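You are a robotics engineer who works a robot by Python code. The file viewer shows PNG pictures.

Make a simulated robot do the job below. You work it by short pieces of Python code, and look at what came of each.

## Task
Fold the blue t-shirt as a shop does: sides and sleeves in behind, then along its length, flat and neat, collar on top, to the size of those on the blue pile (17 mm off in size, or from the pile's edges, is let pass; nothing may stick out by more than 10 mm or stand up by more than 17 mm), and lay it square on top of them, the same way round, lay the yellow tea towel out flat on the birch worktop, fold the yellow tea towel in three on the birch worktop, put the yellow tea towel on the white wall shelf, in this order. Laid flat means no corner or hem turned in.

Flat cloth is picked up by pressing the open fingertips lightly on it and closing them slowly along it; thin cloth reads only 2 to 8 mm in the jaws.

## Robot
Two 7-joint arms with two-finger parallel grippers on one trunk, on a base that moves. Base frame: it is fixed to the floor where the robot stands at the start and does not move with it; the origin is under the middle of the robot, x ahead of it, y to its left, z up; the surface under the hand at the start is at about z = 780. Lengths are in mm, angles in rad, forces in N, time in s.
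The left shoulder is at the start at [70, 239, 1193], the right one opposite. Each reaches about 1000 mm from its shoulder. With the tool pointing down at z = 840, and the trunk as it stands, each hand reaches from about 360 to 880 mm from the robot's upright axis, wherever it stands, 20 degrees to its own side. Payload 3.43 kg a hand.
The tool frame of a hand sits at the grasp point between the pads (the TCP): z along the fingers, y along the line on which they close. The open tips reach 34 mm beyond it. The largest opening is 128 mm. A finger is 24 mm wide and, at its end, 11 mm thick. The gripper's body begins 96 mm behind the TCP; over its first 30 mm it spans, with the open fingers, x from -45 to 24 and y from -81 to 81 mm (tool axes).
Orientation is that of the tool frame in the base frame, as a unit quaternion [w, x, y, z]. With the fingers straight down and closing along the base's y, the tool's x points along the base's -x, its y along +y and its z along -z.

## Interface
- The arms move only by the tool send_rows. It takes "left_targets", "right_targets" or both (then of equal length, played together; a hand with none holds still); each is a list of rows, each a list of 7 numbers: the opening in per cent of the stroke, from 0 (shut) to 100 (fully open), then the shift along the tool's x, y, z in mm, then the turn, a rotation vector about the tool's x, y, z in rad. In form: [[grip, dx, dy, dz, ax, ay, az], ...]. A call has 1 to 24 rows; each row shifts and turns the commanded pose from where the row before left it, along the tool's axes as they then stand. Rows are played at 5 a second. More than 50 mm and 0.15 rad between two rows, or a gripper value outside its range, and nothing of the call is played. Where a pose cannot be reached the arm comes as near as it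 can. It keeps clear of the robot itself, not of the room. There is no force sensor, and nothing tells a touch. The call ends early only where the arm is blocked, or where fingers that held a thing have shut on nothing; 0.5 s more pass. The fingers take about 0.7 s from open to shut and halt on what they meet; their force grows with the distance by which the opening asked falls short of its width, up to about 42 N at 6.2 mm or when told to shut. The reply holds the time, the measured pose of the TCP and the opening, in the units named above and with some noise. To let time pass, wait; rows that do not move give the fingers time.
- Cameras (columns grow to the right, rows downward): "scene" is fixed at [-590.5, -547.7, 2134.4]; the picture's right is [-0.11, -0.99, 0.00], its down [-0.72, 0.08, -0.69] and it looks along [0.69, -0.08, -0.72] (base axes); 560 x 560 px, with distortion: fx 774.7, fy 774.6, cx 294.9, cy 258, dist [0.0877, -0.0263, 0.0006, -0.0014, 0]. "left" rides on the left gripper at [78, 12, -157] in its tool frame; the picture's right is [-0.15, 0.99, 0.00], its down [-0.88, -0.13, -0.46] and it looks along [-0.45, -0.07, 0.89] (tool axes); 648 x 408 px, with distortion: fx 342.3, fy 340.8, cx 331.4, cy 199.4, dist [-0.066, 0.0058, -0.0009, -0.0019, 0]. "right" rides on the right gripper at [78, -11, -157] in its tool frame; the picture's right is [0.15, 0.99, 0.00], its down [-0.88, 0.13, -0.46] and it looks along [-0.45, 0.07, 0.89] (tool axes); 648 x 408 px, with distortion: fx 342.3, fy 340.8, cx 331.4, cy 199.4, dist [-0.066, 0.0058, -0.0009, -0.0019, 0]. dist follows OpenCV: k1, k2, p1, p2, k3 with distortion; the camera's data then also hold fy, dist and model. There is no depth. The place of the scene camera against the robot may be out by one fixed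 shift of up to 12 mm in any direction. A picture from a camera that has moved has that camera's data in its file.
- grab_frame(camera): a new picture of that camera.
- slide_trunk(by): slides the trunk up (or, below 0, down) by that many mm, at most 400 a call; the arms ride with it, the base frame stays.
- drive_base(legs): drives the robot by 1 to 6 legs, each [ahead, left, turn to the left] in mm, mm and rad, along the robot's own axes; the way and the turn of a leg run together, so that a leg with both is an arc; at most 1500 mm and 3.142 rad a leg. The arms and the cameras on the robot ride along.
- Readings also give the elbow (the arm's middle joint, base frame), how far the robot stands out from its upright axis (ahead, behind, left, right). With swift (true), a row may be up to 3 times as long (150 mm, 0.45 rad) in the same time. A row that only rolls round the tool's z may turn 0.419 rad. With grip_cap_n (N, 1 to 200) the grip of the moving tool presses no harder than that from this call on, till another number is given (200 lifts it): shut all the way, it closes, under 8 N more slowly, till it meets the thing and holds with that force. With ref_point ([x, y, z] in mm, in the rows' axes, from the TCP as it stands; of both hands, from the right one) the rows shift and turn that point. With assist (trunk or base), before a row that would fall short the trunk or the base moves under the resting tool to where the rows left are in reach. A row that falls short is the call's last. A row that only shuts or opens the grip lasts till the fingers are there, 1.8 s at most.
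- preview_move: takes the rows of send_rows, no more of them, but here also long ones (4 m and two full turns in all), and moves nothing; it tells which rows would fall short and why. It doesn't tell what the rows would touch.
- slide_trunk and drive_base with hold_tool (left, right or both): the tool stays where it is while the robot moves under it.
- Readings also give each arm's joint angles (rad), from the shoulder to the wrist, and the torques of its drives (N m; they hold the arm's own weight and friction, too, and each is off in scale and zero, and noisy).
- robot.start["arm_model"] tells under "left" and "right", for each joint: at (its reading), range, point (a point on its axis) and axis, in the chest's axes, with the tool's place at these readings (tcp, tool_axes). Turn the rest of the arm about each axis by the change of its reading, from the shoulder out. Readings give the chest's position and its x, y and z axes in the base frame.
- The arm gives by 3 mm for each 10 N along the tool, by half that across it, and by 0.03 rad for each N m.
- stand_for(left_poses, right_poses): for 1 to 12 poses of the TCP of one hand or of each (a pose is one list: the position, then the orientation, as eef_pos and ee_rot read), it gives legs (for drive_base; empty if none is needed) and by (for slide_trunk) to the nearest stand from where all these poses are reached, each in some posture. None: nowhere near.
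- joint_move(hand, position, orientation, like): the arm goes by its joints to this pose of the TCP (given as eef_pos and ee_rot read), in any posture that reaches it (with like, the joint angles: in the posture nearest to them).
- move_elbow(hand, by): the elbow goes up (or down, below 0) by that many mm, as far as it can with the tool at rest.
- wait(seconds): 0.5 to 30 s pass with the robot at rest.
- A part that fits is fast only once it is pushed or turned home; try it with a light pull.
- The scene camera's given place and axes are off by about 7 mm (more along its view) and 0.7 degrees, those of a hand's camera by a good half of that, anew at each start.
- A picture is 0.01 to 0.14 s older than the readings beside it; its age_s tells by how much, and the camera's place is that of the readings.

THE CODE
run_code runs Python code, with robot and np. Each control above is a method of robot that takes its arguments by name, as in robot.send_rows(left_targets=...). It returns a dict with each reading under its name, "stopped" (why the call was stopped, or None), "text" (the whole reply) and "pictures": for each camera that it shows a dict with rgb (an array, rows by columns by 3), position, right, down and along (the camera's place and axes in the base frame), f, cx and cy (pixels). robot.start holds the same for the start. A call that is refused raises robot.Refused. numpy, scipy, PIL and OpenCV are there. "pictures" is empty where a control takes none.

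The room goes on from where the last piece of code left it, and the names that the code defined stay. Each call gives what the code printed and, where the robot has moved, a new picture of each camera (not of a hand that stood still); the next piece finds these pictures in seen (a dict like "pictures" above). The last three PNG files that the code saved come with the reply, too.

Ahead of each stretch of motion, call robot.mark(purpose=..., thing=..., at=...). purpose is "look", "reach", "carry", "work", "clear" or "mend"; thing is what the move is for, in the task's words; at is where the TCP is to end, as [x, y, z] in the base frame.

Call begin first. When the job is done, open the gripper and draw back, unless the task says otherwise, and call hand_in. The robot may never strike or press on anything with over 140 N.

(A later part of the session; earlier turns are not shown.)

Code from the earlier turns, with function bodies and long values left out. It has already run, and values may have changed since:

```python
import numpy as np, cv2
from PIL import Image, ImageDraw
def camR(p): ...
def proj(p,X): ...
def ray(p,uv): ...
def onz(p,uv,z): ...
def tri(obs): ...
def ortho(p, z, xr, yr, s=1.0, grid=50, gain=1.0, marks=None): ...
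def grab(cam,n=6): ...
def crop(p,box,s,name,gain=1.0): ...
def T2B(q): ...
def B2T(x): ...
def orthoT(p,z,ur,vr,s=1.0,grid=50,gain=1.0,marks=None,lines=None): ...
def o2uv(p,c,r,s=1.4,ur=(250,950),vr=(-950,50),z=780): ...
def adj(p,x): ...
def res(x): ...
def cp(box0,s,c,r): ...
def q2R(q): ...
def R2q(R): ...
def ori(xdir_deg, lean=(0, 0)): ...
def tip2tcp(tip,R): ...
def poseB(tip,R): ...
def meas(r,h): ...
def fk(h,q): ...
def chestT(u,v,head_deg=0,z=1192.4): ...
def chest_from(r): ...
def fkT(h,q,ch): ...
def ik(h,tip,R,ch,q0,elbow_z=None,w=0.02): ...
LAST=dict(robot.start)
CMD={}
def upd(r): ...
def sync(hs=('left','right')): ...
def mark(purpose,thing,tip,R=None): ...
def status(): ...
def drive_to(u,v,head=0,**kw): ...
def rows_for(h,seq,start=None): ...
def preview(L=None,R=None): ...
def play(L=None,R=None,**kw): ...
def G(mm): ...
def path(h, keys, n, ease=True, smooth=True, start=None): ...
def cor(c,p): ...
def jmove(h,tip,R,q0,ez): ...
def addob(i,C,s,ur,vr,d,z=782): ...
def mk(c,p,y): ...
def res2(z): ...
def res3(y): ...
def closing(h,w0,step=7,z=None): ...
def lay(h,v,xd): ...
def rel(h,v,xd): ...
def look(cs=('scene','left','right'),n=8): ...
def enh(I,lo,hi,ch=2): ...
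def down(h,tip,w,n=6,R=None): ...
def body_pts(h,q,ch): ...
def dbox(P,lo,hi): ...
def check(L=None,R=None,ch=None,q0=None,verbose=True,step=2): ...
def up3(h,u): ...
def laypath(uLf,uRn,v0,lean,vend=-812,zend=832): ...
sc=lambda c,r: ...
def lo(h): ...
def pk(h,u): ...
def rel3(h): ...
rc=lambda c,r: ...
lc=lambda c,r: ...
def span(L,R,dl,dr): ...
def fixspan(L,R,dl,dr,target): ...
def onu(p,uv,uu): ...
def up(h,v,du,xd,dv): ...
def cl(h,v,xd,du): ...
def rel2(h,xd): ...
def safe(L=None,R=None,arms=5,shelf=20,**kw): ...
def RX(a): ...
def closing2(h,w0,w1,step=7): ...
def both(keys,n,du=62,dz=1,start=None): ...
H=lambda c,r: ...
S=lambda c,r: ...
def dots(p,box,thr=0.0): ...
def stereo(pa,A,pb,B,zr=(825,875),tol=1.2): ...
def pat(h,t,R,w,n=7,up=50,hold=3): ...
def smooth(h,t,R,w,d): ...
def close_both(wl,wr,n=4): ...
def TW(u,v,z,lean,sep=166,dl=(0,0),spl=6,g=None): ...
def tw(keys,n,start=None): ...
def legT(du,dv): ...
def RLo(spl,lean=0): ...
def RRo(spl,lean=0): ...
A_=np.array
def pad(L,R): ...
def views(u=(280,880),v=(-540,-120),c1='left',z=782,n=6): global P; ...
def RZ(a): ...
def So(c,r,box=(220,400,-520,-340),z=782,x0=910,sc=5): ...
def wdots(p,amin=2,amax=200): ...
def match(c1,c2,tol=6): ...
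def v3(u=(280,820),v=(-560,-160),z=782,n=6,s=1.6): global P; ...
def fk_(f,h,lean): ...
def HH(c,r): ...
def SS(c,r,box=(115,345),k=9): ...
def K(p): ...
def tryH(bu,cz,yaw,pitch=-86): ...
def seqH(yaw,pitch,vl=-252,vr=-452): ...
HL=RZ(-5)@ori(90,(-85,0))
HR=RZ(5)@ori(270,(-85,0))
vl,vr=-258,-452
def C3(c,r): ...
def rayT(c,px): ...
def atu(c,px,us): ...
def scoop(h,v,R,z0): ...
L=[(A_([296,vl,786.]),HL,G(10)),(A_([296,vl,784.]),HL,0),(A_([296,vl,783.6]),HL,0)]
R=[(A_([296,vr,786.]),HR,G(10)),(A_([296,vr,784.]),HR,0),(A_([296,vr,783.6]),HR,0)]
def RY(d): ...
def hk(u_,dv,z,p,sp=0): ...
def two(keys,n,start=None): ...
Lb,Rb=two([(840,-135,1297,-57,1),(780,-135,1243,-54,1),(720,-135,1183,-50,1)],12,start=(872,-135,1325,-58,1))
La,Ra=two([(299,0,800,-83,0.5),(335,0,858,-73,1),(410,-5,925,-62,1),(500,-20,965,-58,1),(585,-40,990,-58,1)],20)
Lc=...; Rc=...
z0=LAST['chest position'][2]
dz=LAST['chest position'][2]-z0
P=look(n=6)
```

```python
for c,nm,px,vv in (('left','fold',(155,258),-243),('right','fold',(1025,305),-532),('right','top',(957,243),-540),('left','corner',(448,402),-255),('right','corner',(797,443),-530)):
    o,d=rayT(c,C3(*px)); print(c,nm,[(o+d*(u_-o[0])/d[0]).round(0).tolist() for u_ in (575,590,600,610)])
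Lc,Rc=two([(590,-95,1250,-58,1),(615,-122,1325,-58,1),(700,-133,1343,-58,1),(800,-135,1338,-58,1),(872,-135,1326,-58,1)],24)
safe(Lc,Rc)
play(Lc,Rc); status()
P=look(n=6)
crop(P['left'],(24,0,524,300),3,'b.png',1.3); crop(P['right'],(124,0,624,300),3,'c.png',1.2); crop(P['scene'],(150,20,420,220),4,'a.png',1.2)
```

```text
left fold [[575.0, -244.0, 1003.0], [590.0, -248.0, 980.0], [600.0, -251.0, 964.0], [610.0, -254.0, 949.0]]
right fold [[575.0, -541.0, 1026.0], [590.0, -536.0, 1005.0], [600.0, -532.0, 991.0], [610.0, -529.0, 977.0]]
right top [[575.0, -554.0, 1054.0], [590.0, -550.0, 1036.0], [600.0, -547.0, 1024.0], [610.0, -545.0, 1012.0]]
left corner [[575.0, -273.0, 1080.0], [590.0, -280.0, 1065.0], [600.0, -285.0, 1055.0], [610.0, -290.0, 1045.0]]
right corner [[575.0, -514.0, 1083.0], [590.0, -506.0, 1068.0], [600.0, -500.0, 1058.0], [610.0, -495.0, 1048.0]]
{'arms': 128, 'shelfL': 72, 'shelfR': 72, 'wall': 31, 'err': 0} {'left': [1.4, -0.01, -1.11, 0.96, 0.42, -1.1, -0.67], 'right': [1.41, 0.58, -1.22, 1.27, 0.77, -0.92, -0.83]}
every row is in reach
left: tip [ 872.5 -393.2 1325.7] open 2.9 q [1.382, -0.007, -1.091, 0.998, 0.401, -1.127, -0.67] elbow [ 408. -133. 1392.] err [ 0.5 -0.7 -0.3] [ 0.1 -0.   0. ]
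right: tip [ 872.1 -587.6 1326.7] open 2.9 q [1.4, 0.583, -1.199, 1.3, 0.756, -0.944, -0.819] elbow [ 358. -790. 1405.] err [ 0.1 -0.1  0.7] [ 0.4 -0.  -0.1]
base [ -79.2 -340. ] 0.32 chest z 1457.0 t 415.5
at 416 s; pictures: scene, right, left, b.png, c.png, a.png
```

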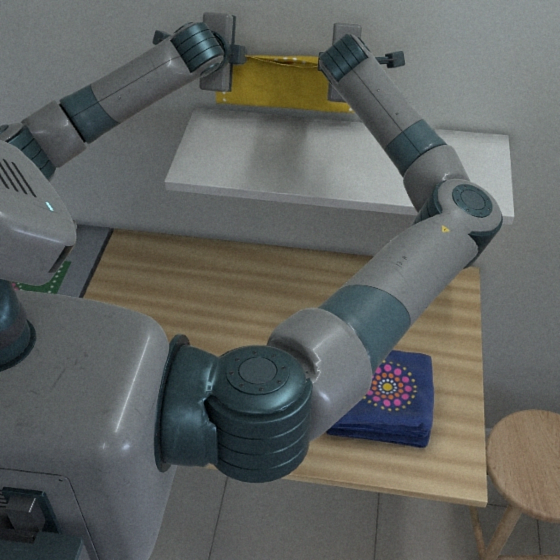

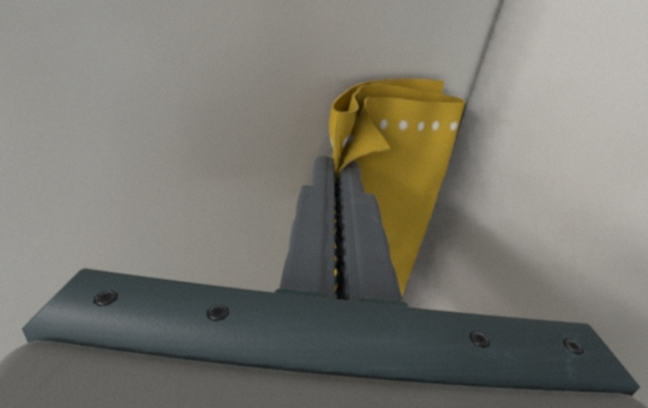

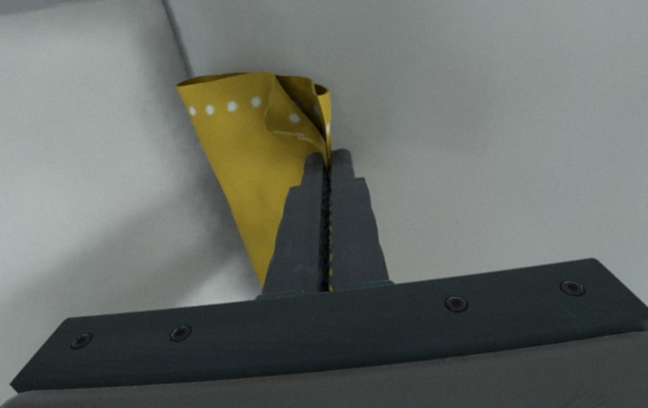

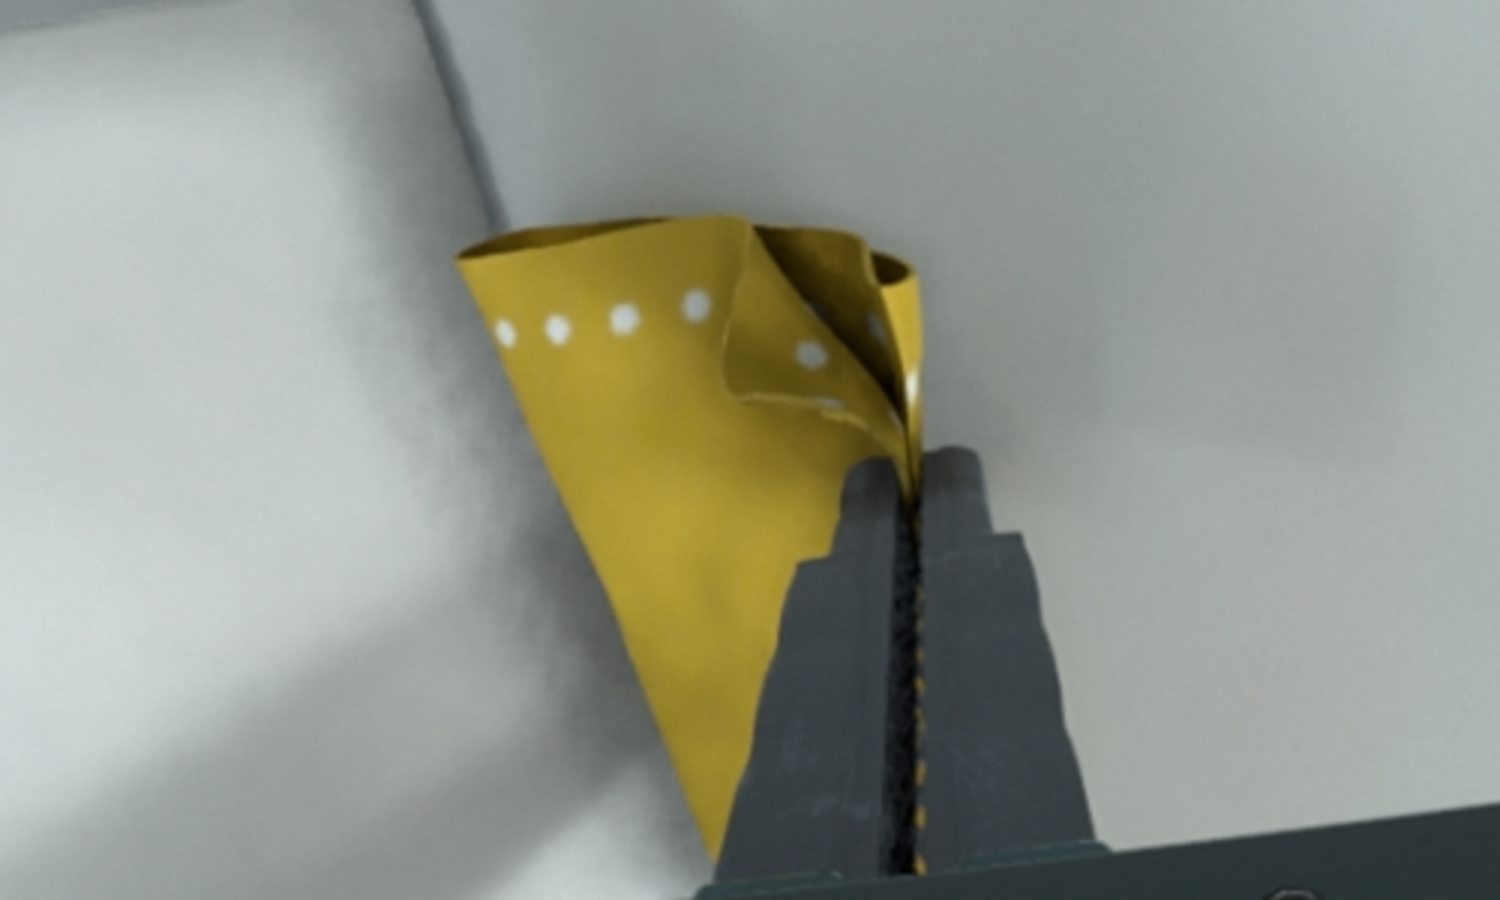

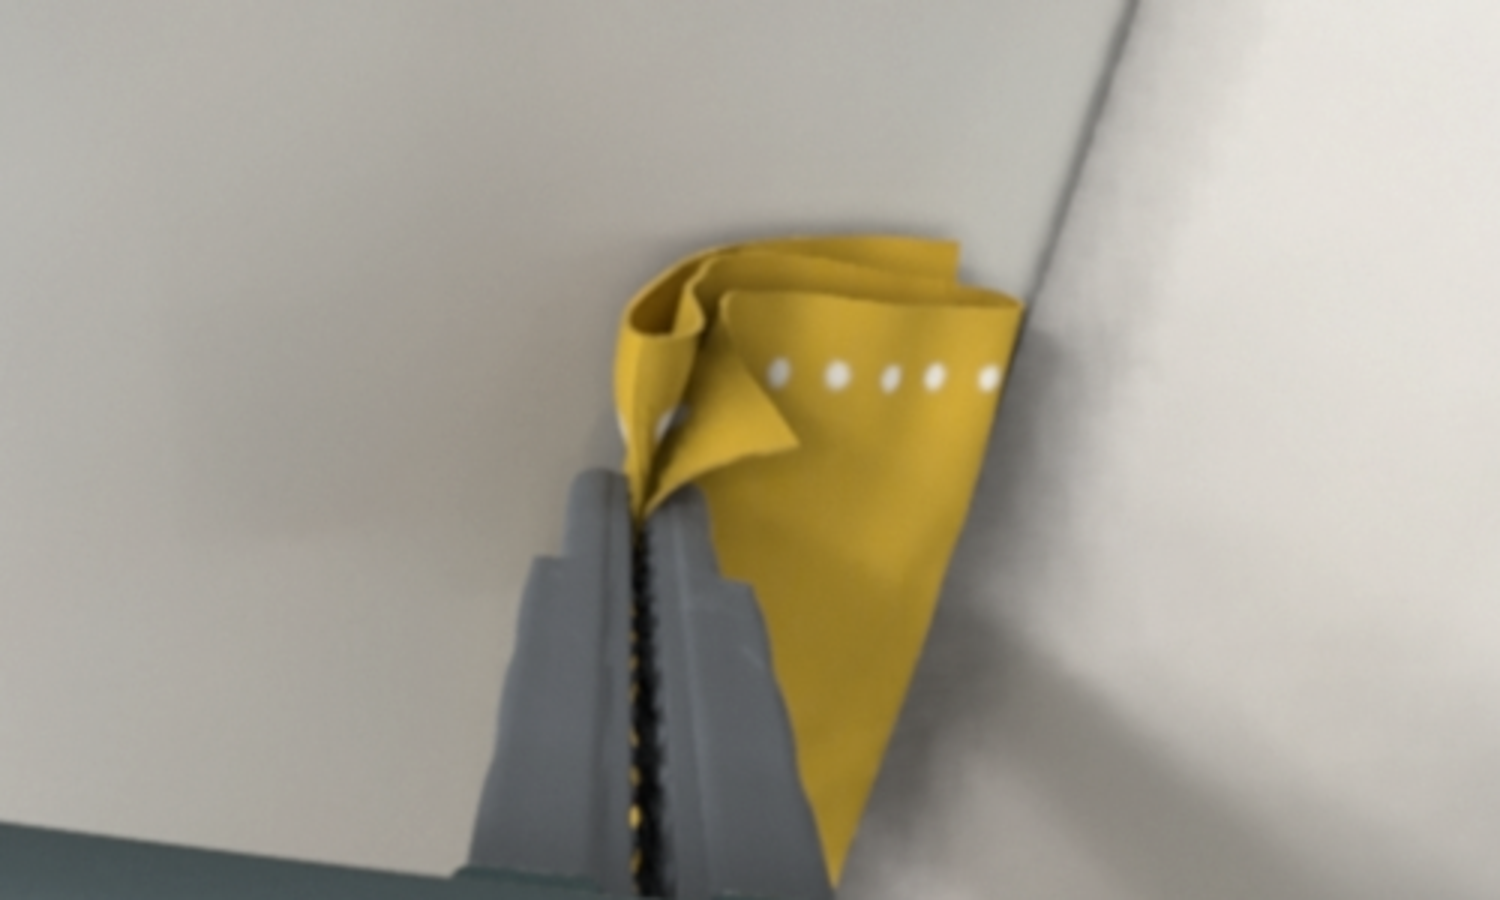

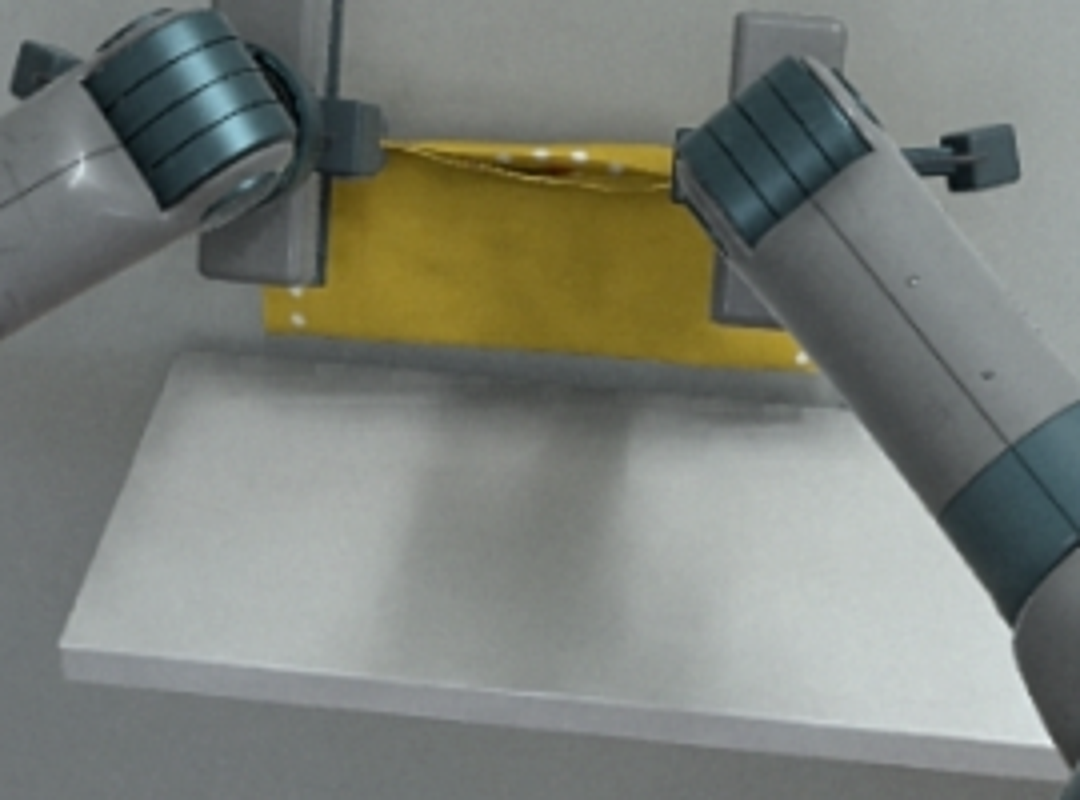

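```python
def C4(c,r,x0): return (x0+(c+.5)/3-.5,(r+.5)/3-.5)
X,e=tri([(P['left'],C4(457,258,24)),(P['scene'],SS(265,332,(150,20),4))]); print('L fold corner',B2T(X).round(0),e)
X,e=tri([(P['left'],C4(505,333,24)),(P['scene'],SS(297,319,(150,20),4))]); print('L dot',B2T(X).round(0),e)
X,e=tri([(P['right'],C4(990,378,124)),(P['scene'],SS(801,358,(150,20),4))]); print('R dot',B2T(X).round(0),e)
for c,px,x0 in (('left',(450,100),24),('right',(1095,130),124)):
    o,d=rayT(c,C4(*px,x0)); print(c,'wall line',(o+d*(1167-o[2])/d[2]).round(0))
```

```text
L fold corner [ 865. -339. 1215.] [1.3, 1.3]
L dot [ 863. -357. 1226.] [0.8, 0.8]
R dot [ 884. -610. 1214.] [1.6, 1.6]
left wall line [ 912. -311. 1167.]
right wall line [ 912. -667. 1167.]
at 416 s; pictures: none, as the robot has not moved
```

```python
Z=1167.
Lb,Rb=two([(868,-135,Z+137,-58,1),(846,-135,Z+120,-58,1.5),(820,-135,Z+103,-58,2),(772,-135,Z+68,-58,2),(728,-135,Z+42,-58,2)],16)
safe(Lb,Rb)
play(Lb,Rb); status()
def shots():
    global P
    P=look(n=6)
    crop(P['left'],(24,0,524,300),3,'b.png',1.3); crop(P['right'],(124,0,624,300),3,'c.png',1.2); crop(P['scene'],(150,60,420,240),5,'a.png',1.2)
shots()
```

```text
{'arms': 128, 'shelfL': 33, 'shelfR': 33, 'wall': 31, 'err': 0} {'left': [1.1, 0.16, -1.19, 1.59, 0.18, -1.39, -0.41], 'right': [1.11, 0.81, -1.2, 1.84, 0.44, -1.05, -0.48]}
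every row is in reach
left: tip [ 727.8 -392.4 1208.6] open 2.9 q [1.121, 0.168, -1.215, 1.602, 0.188, -1.398, -0.384] elbow [ 374.  -60. 1281.] err [-0.2 -0.4 -0.4] [ 0.1 -0.   0. ]
right: tip [ 727.6 -588.1 1209.8] open 2.9 q [1.122, 0.812, -1.211, 1.848, 0.442, -1.052, -0.461] elbow [ 278. -870. 1330.] err [-0.4 -0.1  0.8] [ 0.4 -0.  -0.1]
base [ -79.2 -340. ] 0.32 chest z 1456.4 t 419.3
at 419 s; pictures: scene, right, left, b.png, c.png, a.png
```

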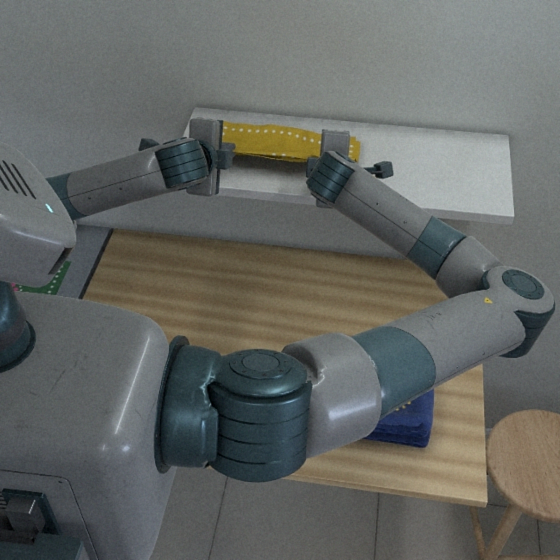

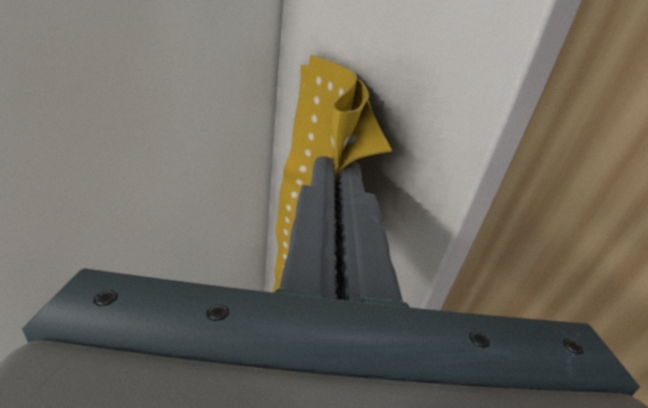

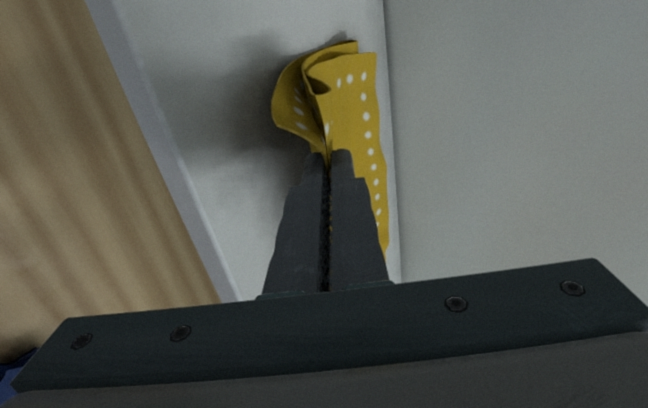

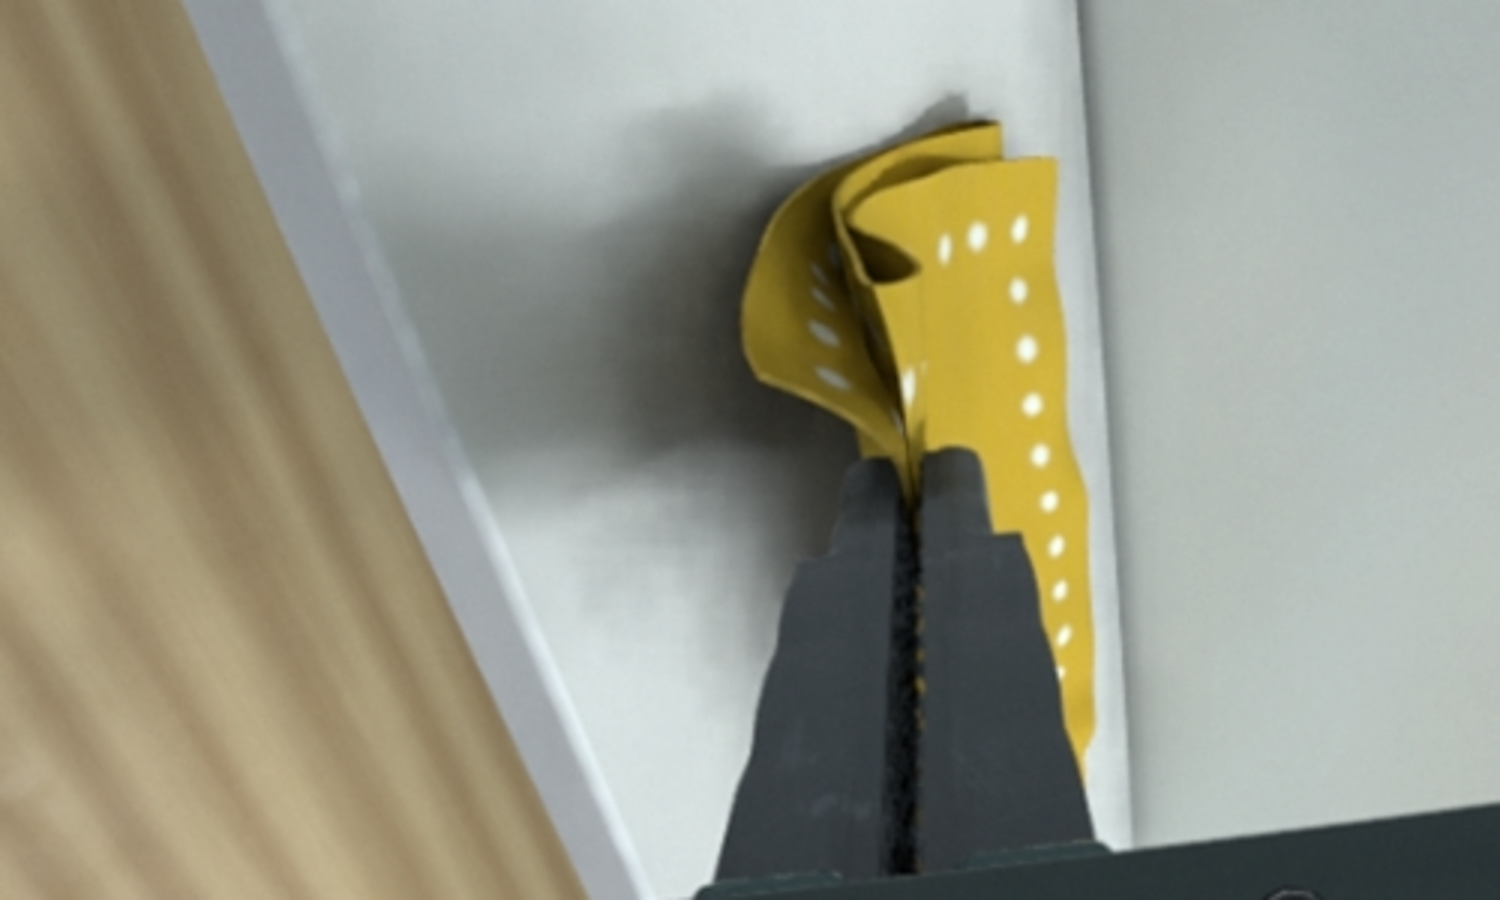

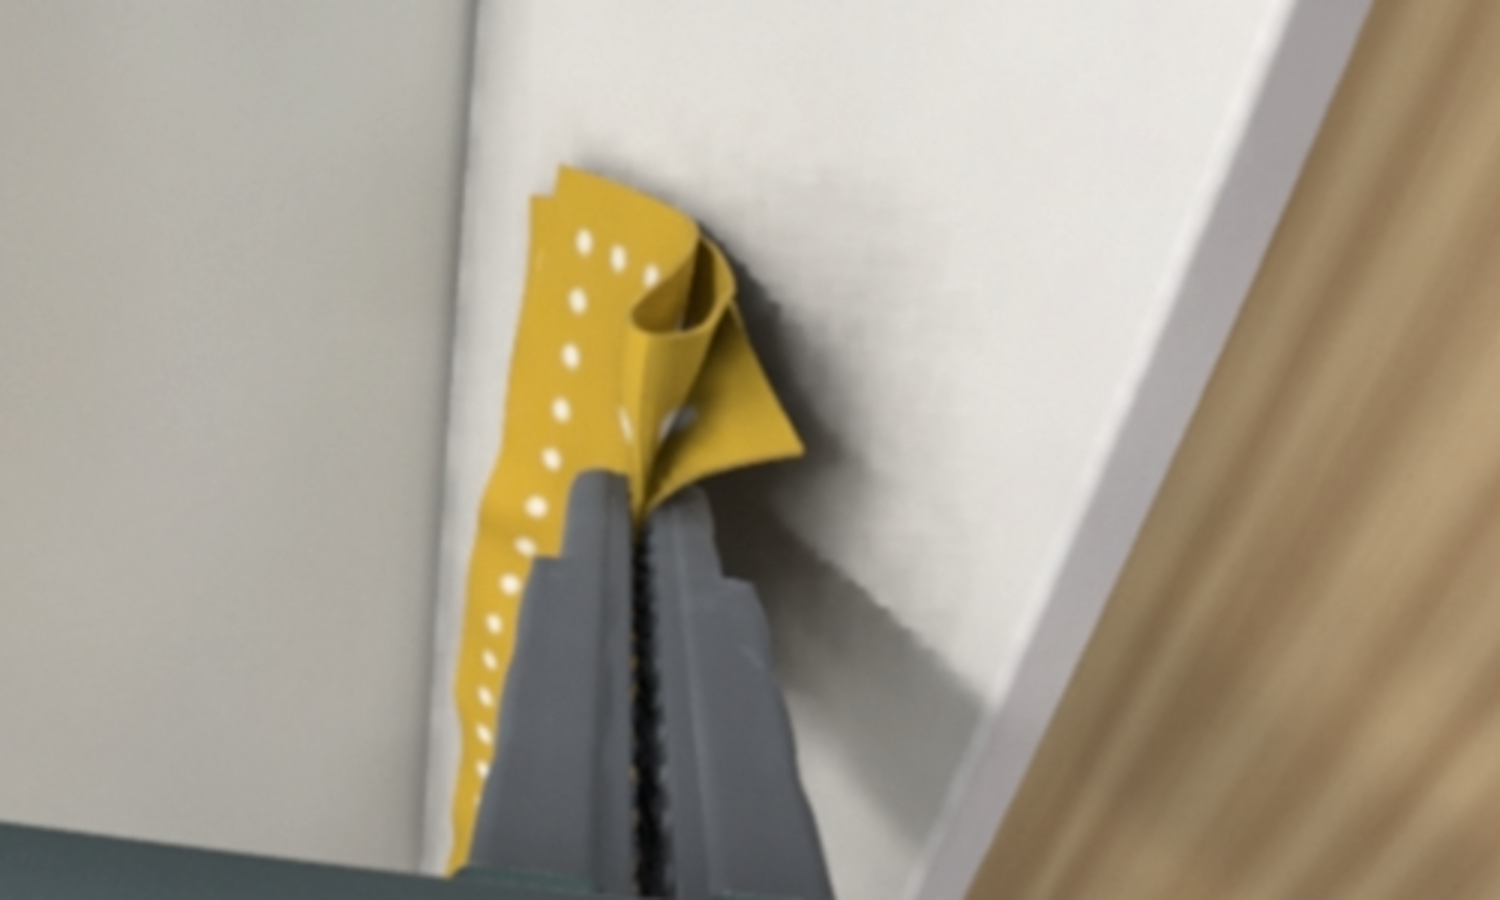

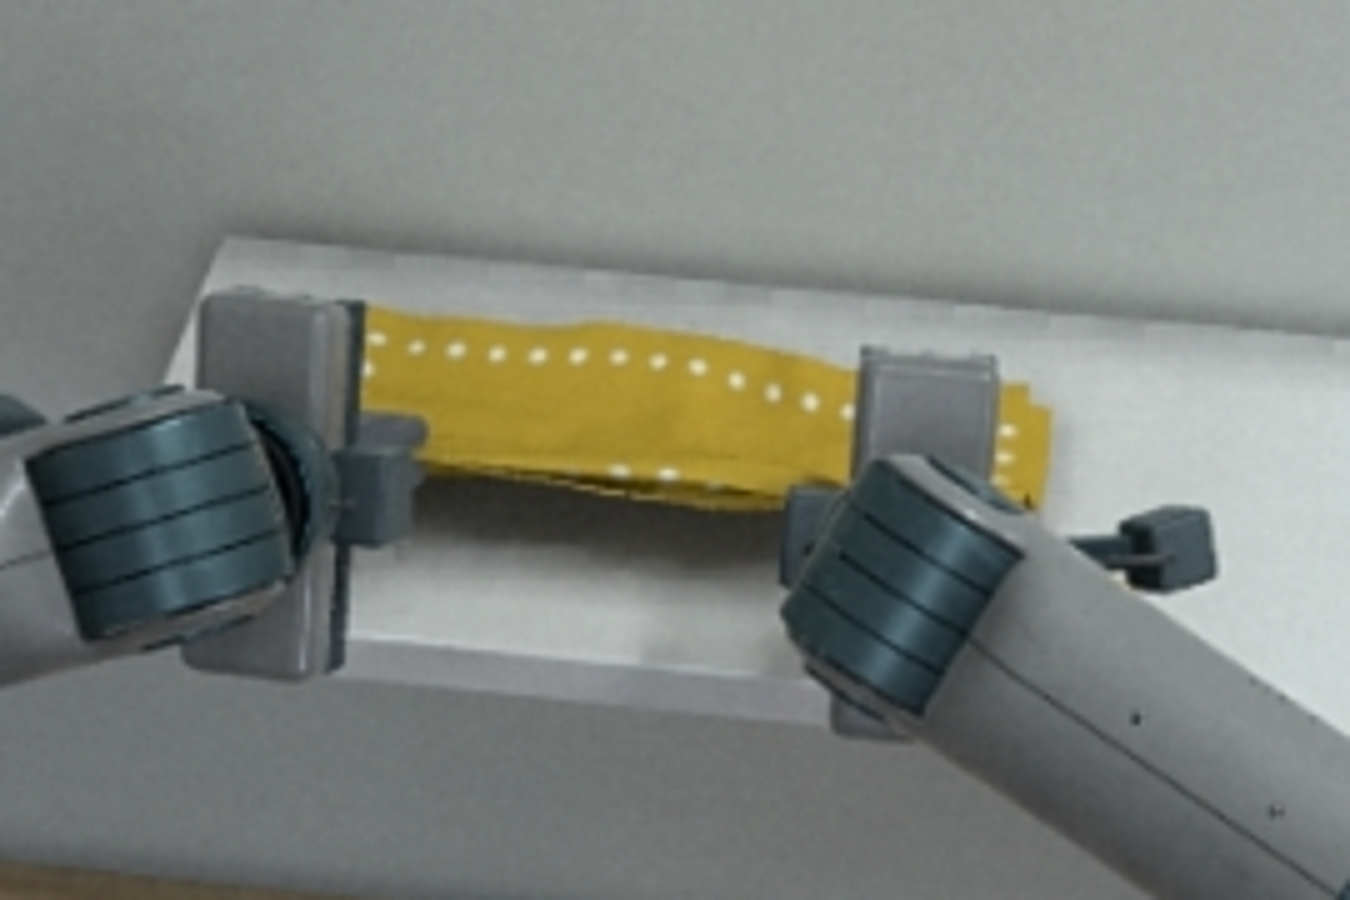

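```python
Lb,Rb=two([(721,-135,Z+28,-58,2),(718,-135,Z+15,-58,2)],5)
safe(Lb,Rb,shelf=5)
play(Lb,Rb); status()
shots()
```

```text
{'arms': 129, 'shelfL': 6, 'shelfR': 6, 'wall': 177, 'err': 0} {'left': [1.08, 0.17, -1.24, 1.6, 0.15, -1.38, -0.36], 'right': [1.07, 0.81, -1.22, 1.85, 0.38, -1.03, -0.43]}
every row is in reach
left: tip [ 717.2 -392.1 1182.5] open 2.9 q [1.077, 0.175, -1.234, 1.618, 0.147, -1.389, -0.36] elbow [ 366.  -57. 1264.] err [-0.8 -0.1  0.5] [ 0.1 -0.   0. ]
right: tip [ 717.5 -587.9 1183. ] open 2.9 q [1.066, 0.817, -1.215, 1.862, 0.38, -1.033, -0.428] elbow [ 269. -871. 1315.] err [-0.5  0.1  1. ] [ 0.4 -0.2 -0.1]
base [ -79.2 -340. ] 0.32 chest z 1456.4 t 421.2
at 421 s; pictures: scene, right, left, b.png, c.png, a.png
```

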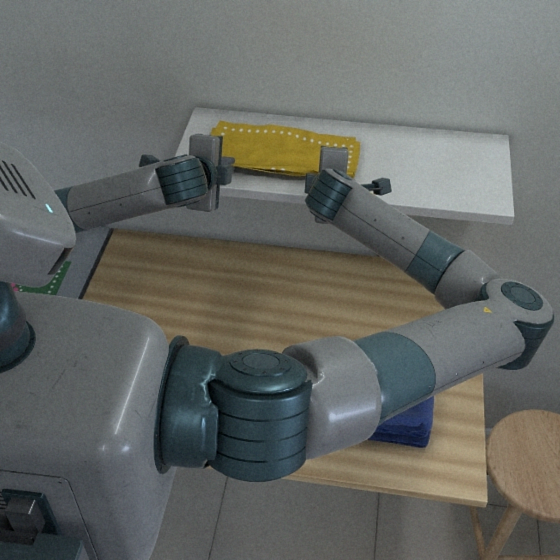

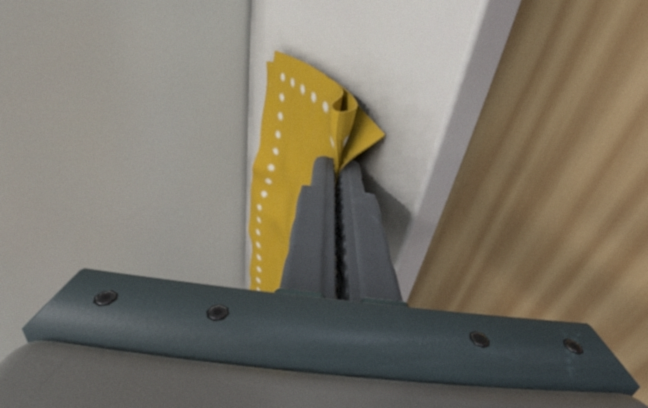

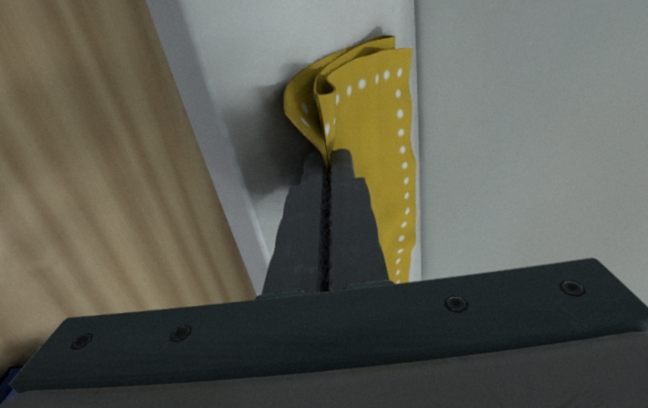

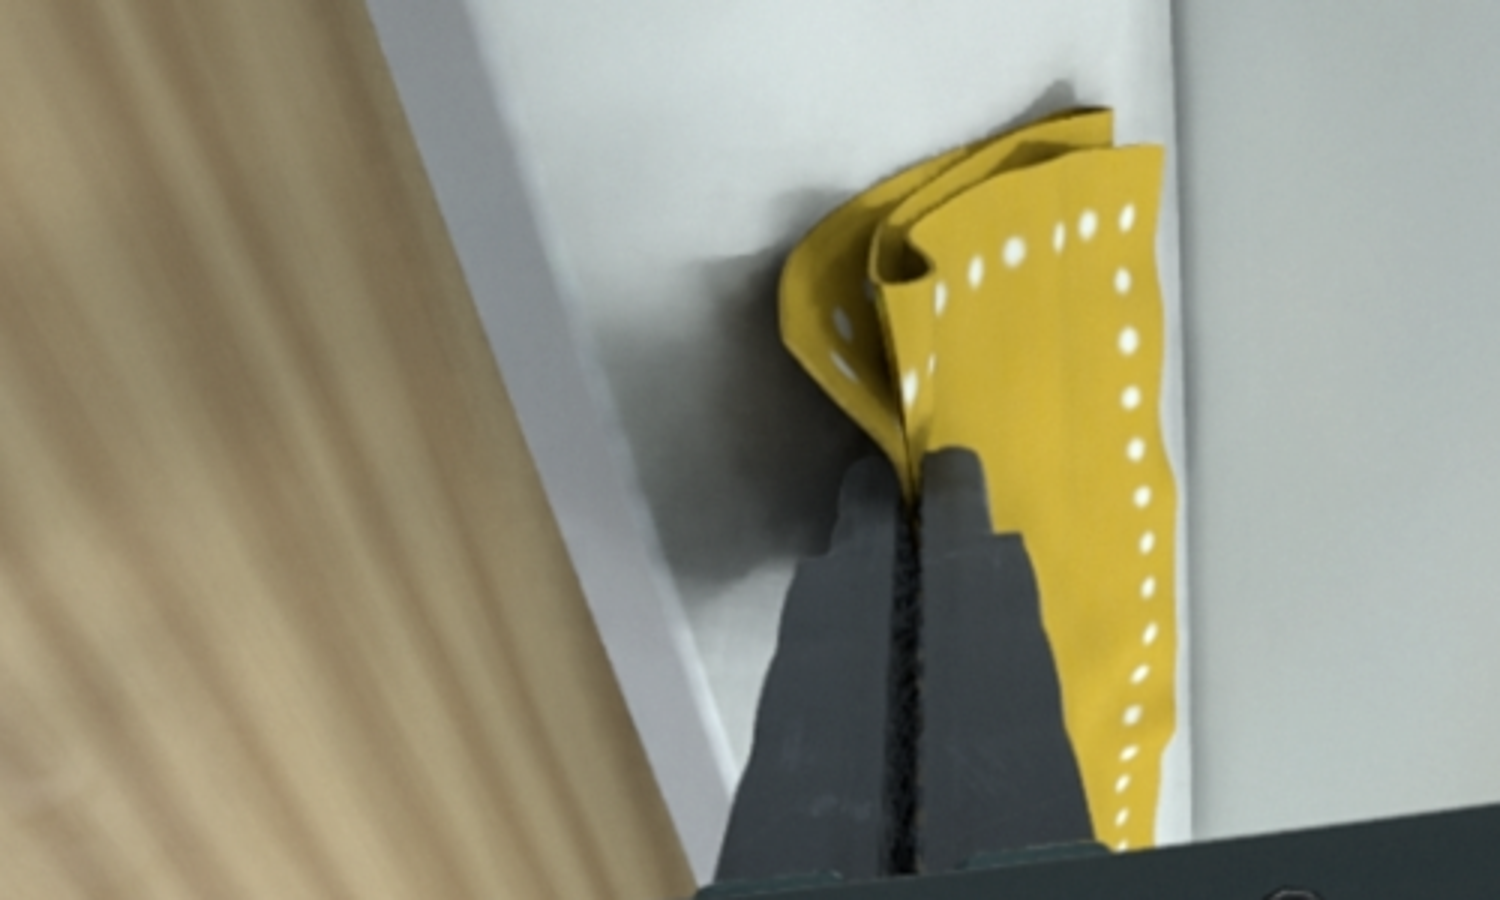

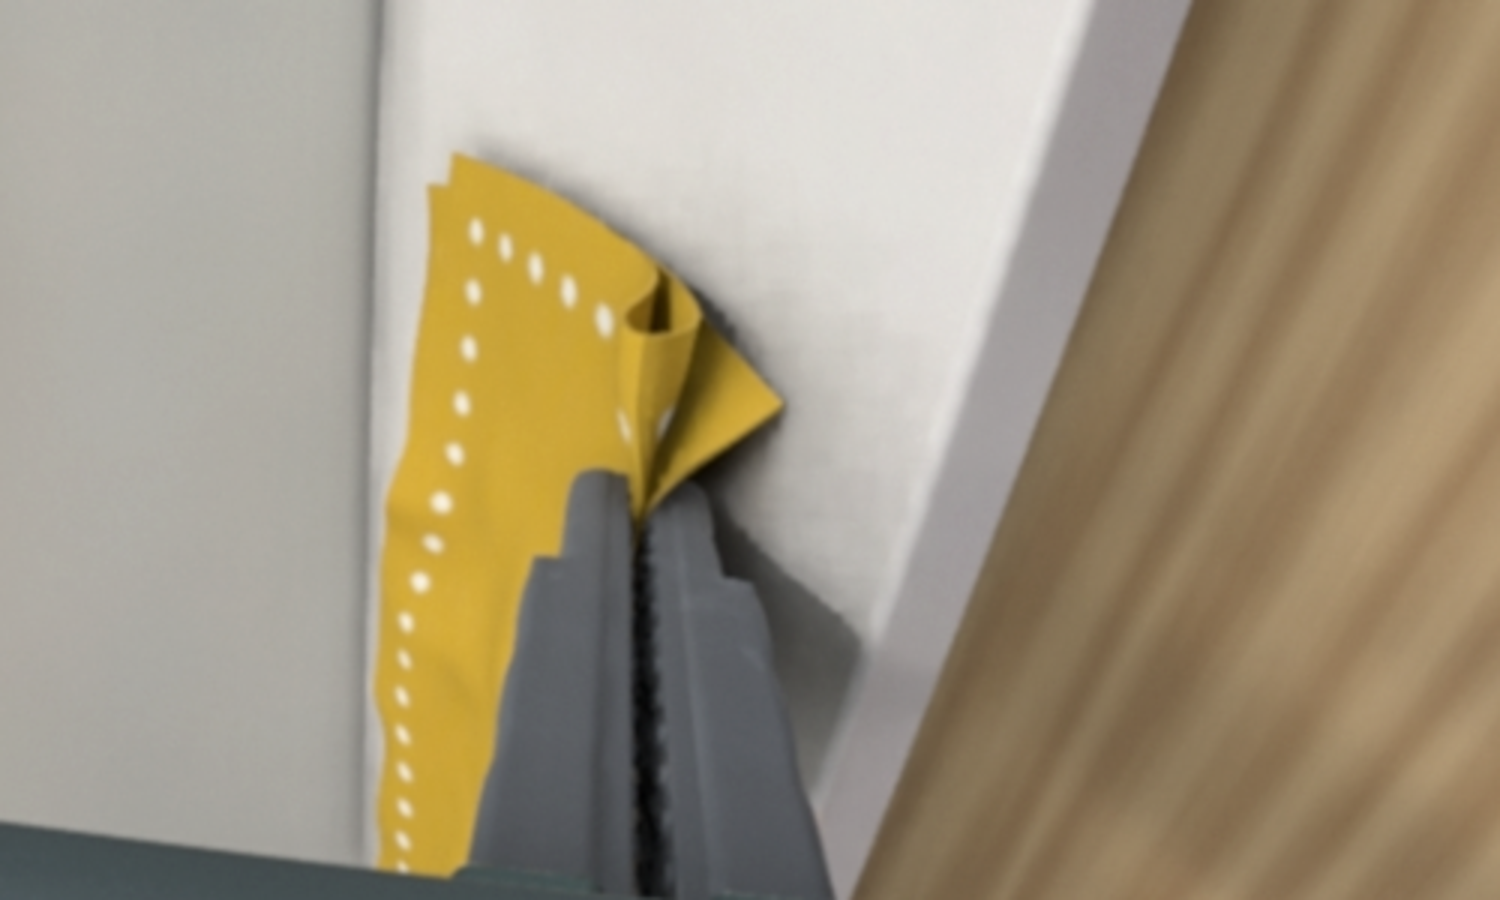

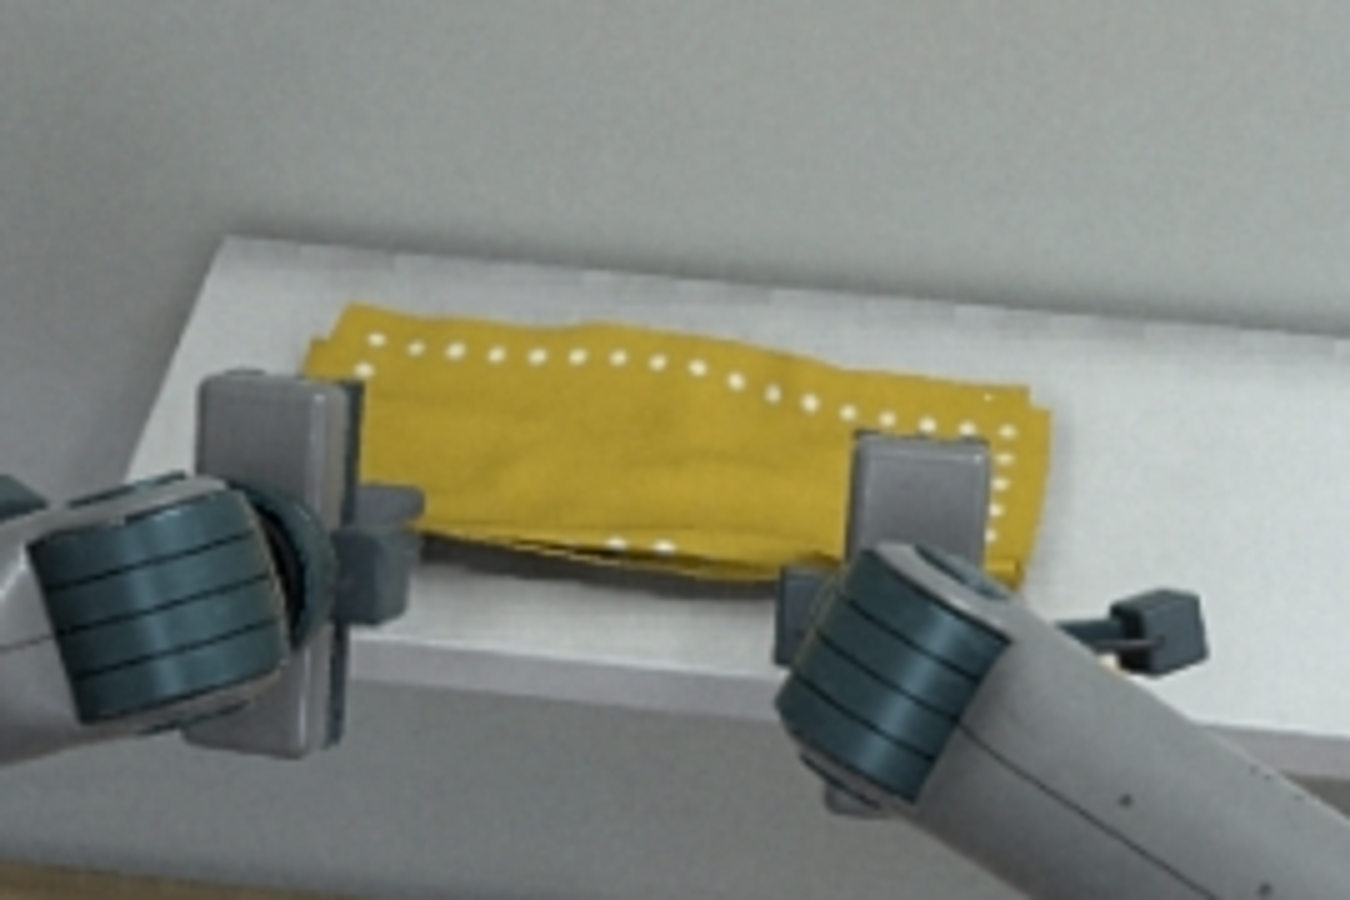

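```python
def hg(u_,z,w,p=-58,sp=2):
    a,b=hk(u_,-135,z,p,sp); return (a[0],a[1],G(w)),(b[0],b[1],G(w))
ks=[hg(718,Z+19,2.9),hg(718,Z+21,14),hg(714,Z+21,16)]
ks[0]=((ks[0][0][0],ks[0][0][1],0),(ks[0][1][0],ks[0][1][1],0))
L=[k[0] for k in ks]; R=[k[1] for k in ks]
k2=[hg(690,Z+22,17),hg(660,Z+36,30),hg(625,Z+95,70,-52,20)]
L+=path('left',[k[0] for k in k2],13,start=L[-1]); R+=path('right',[k[1] for k in k2],13,start=R[-1])
safe(L,R,shelf=3)
mark('clear','yellow tea towel',L[-1][0],L[-1][1])
play(L,R); status()
P=look(n=8)
u=(640,920); v=(-700,-280)
ims=[orthoT(P[c],1172,u,v,2,50,g) for c,g in (('left',1.3),('right',1.2),('scene',1.2))]
W=Image.new('RGB',(ims[0].width*2+10,ims[0].height*2+10))
W.paste(ims[0],(0,0)); W.paste(ims[1],(ims[0].width+10,0)); W.paste(ims[2],(0,ims[0].height+10)); W.save('a.png')
crop(P['left'],(0,0,648,408),2,'b.png',1.3); crop(P['right'],(0,0,648,408),2,'c.png',1.2)
```

```text
{'arms': 129, 'shelfL': 10, 'shelfR': 10, 'wall': 185, 'err': 0} {'left': [1.14, 0.18, -1.14, 1.92, 0.33, -1.76, -0.37], 'right': [1.19, 0.94, -1.16, 2.16, 0.65, -1.3, -0.43]}
every row is in reach
left: tip [ 624.3 -383.5 1262.5] open 70.1 q [1.148, 0.185, -1.143, 1.93, 0.333, -1.772, -0.36] elbow [ 379.  -51. 1294.] err [-0.7 -0.5  0.5] [ 0.4 -0.1  0.1]
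right: tip [ 624.3 -597.6 1263.1] open 69.8 q [1.199, 0.949, -1.164, 2.169, 0.653, -1.307, -0.426] elbow [ 247. -911. 1369.] err [-0.7 -0.6  1.1] [ 0.1  0.1 -0. ]
base [ -79.2 -340. ] 0.32 chest z 1456.1 t 425.0
at 425 s; pictures: scene, right, left, a.png, b.png, c.png
```

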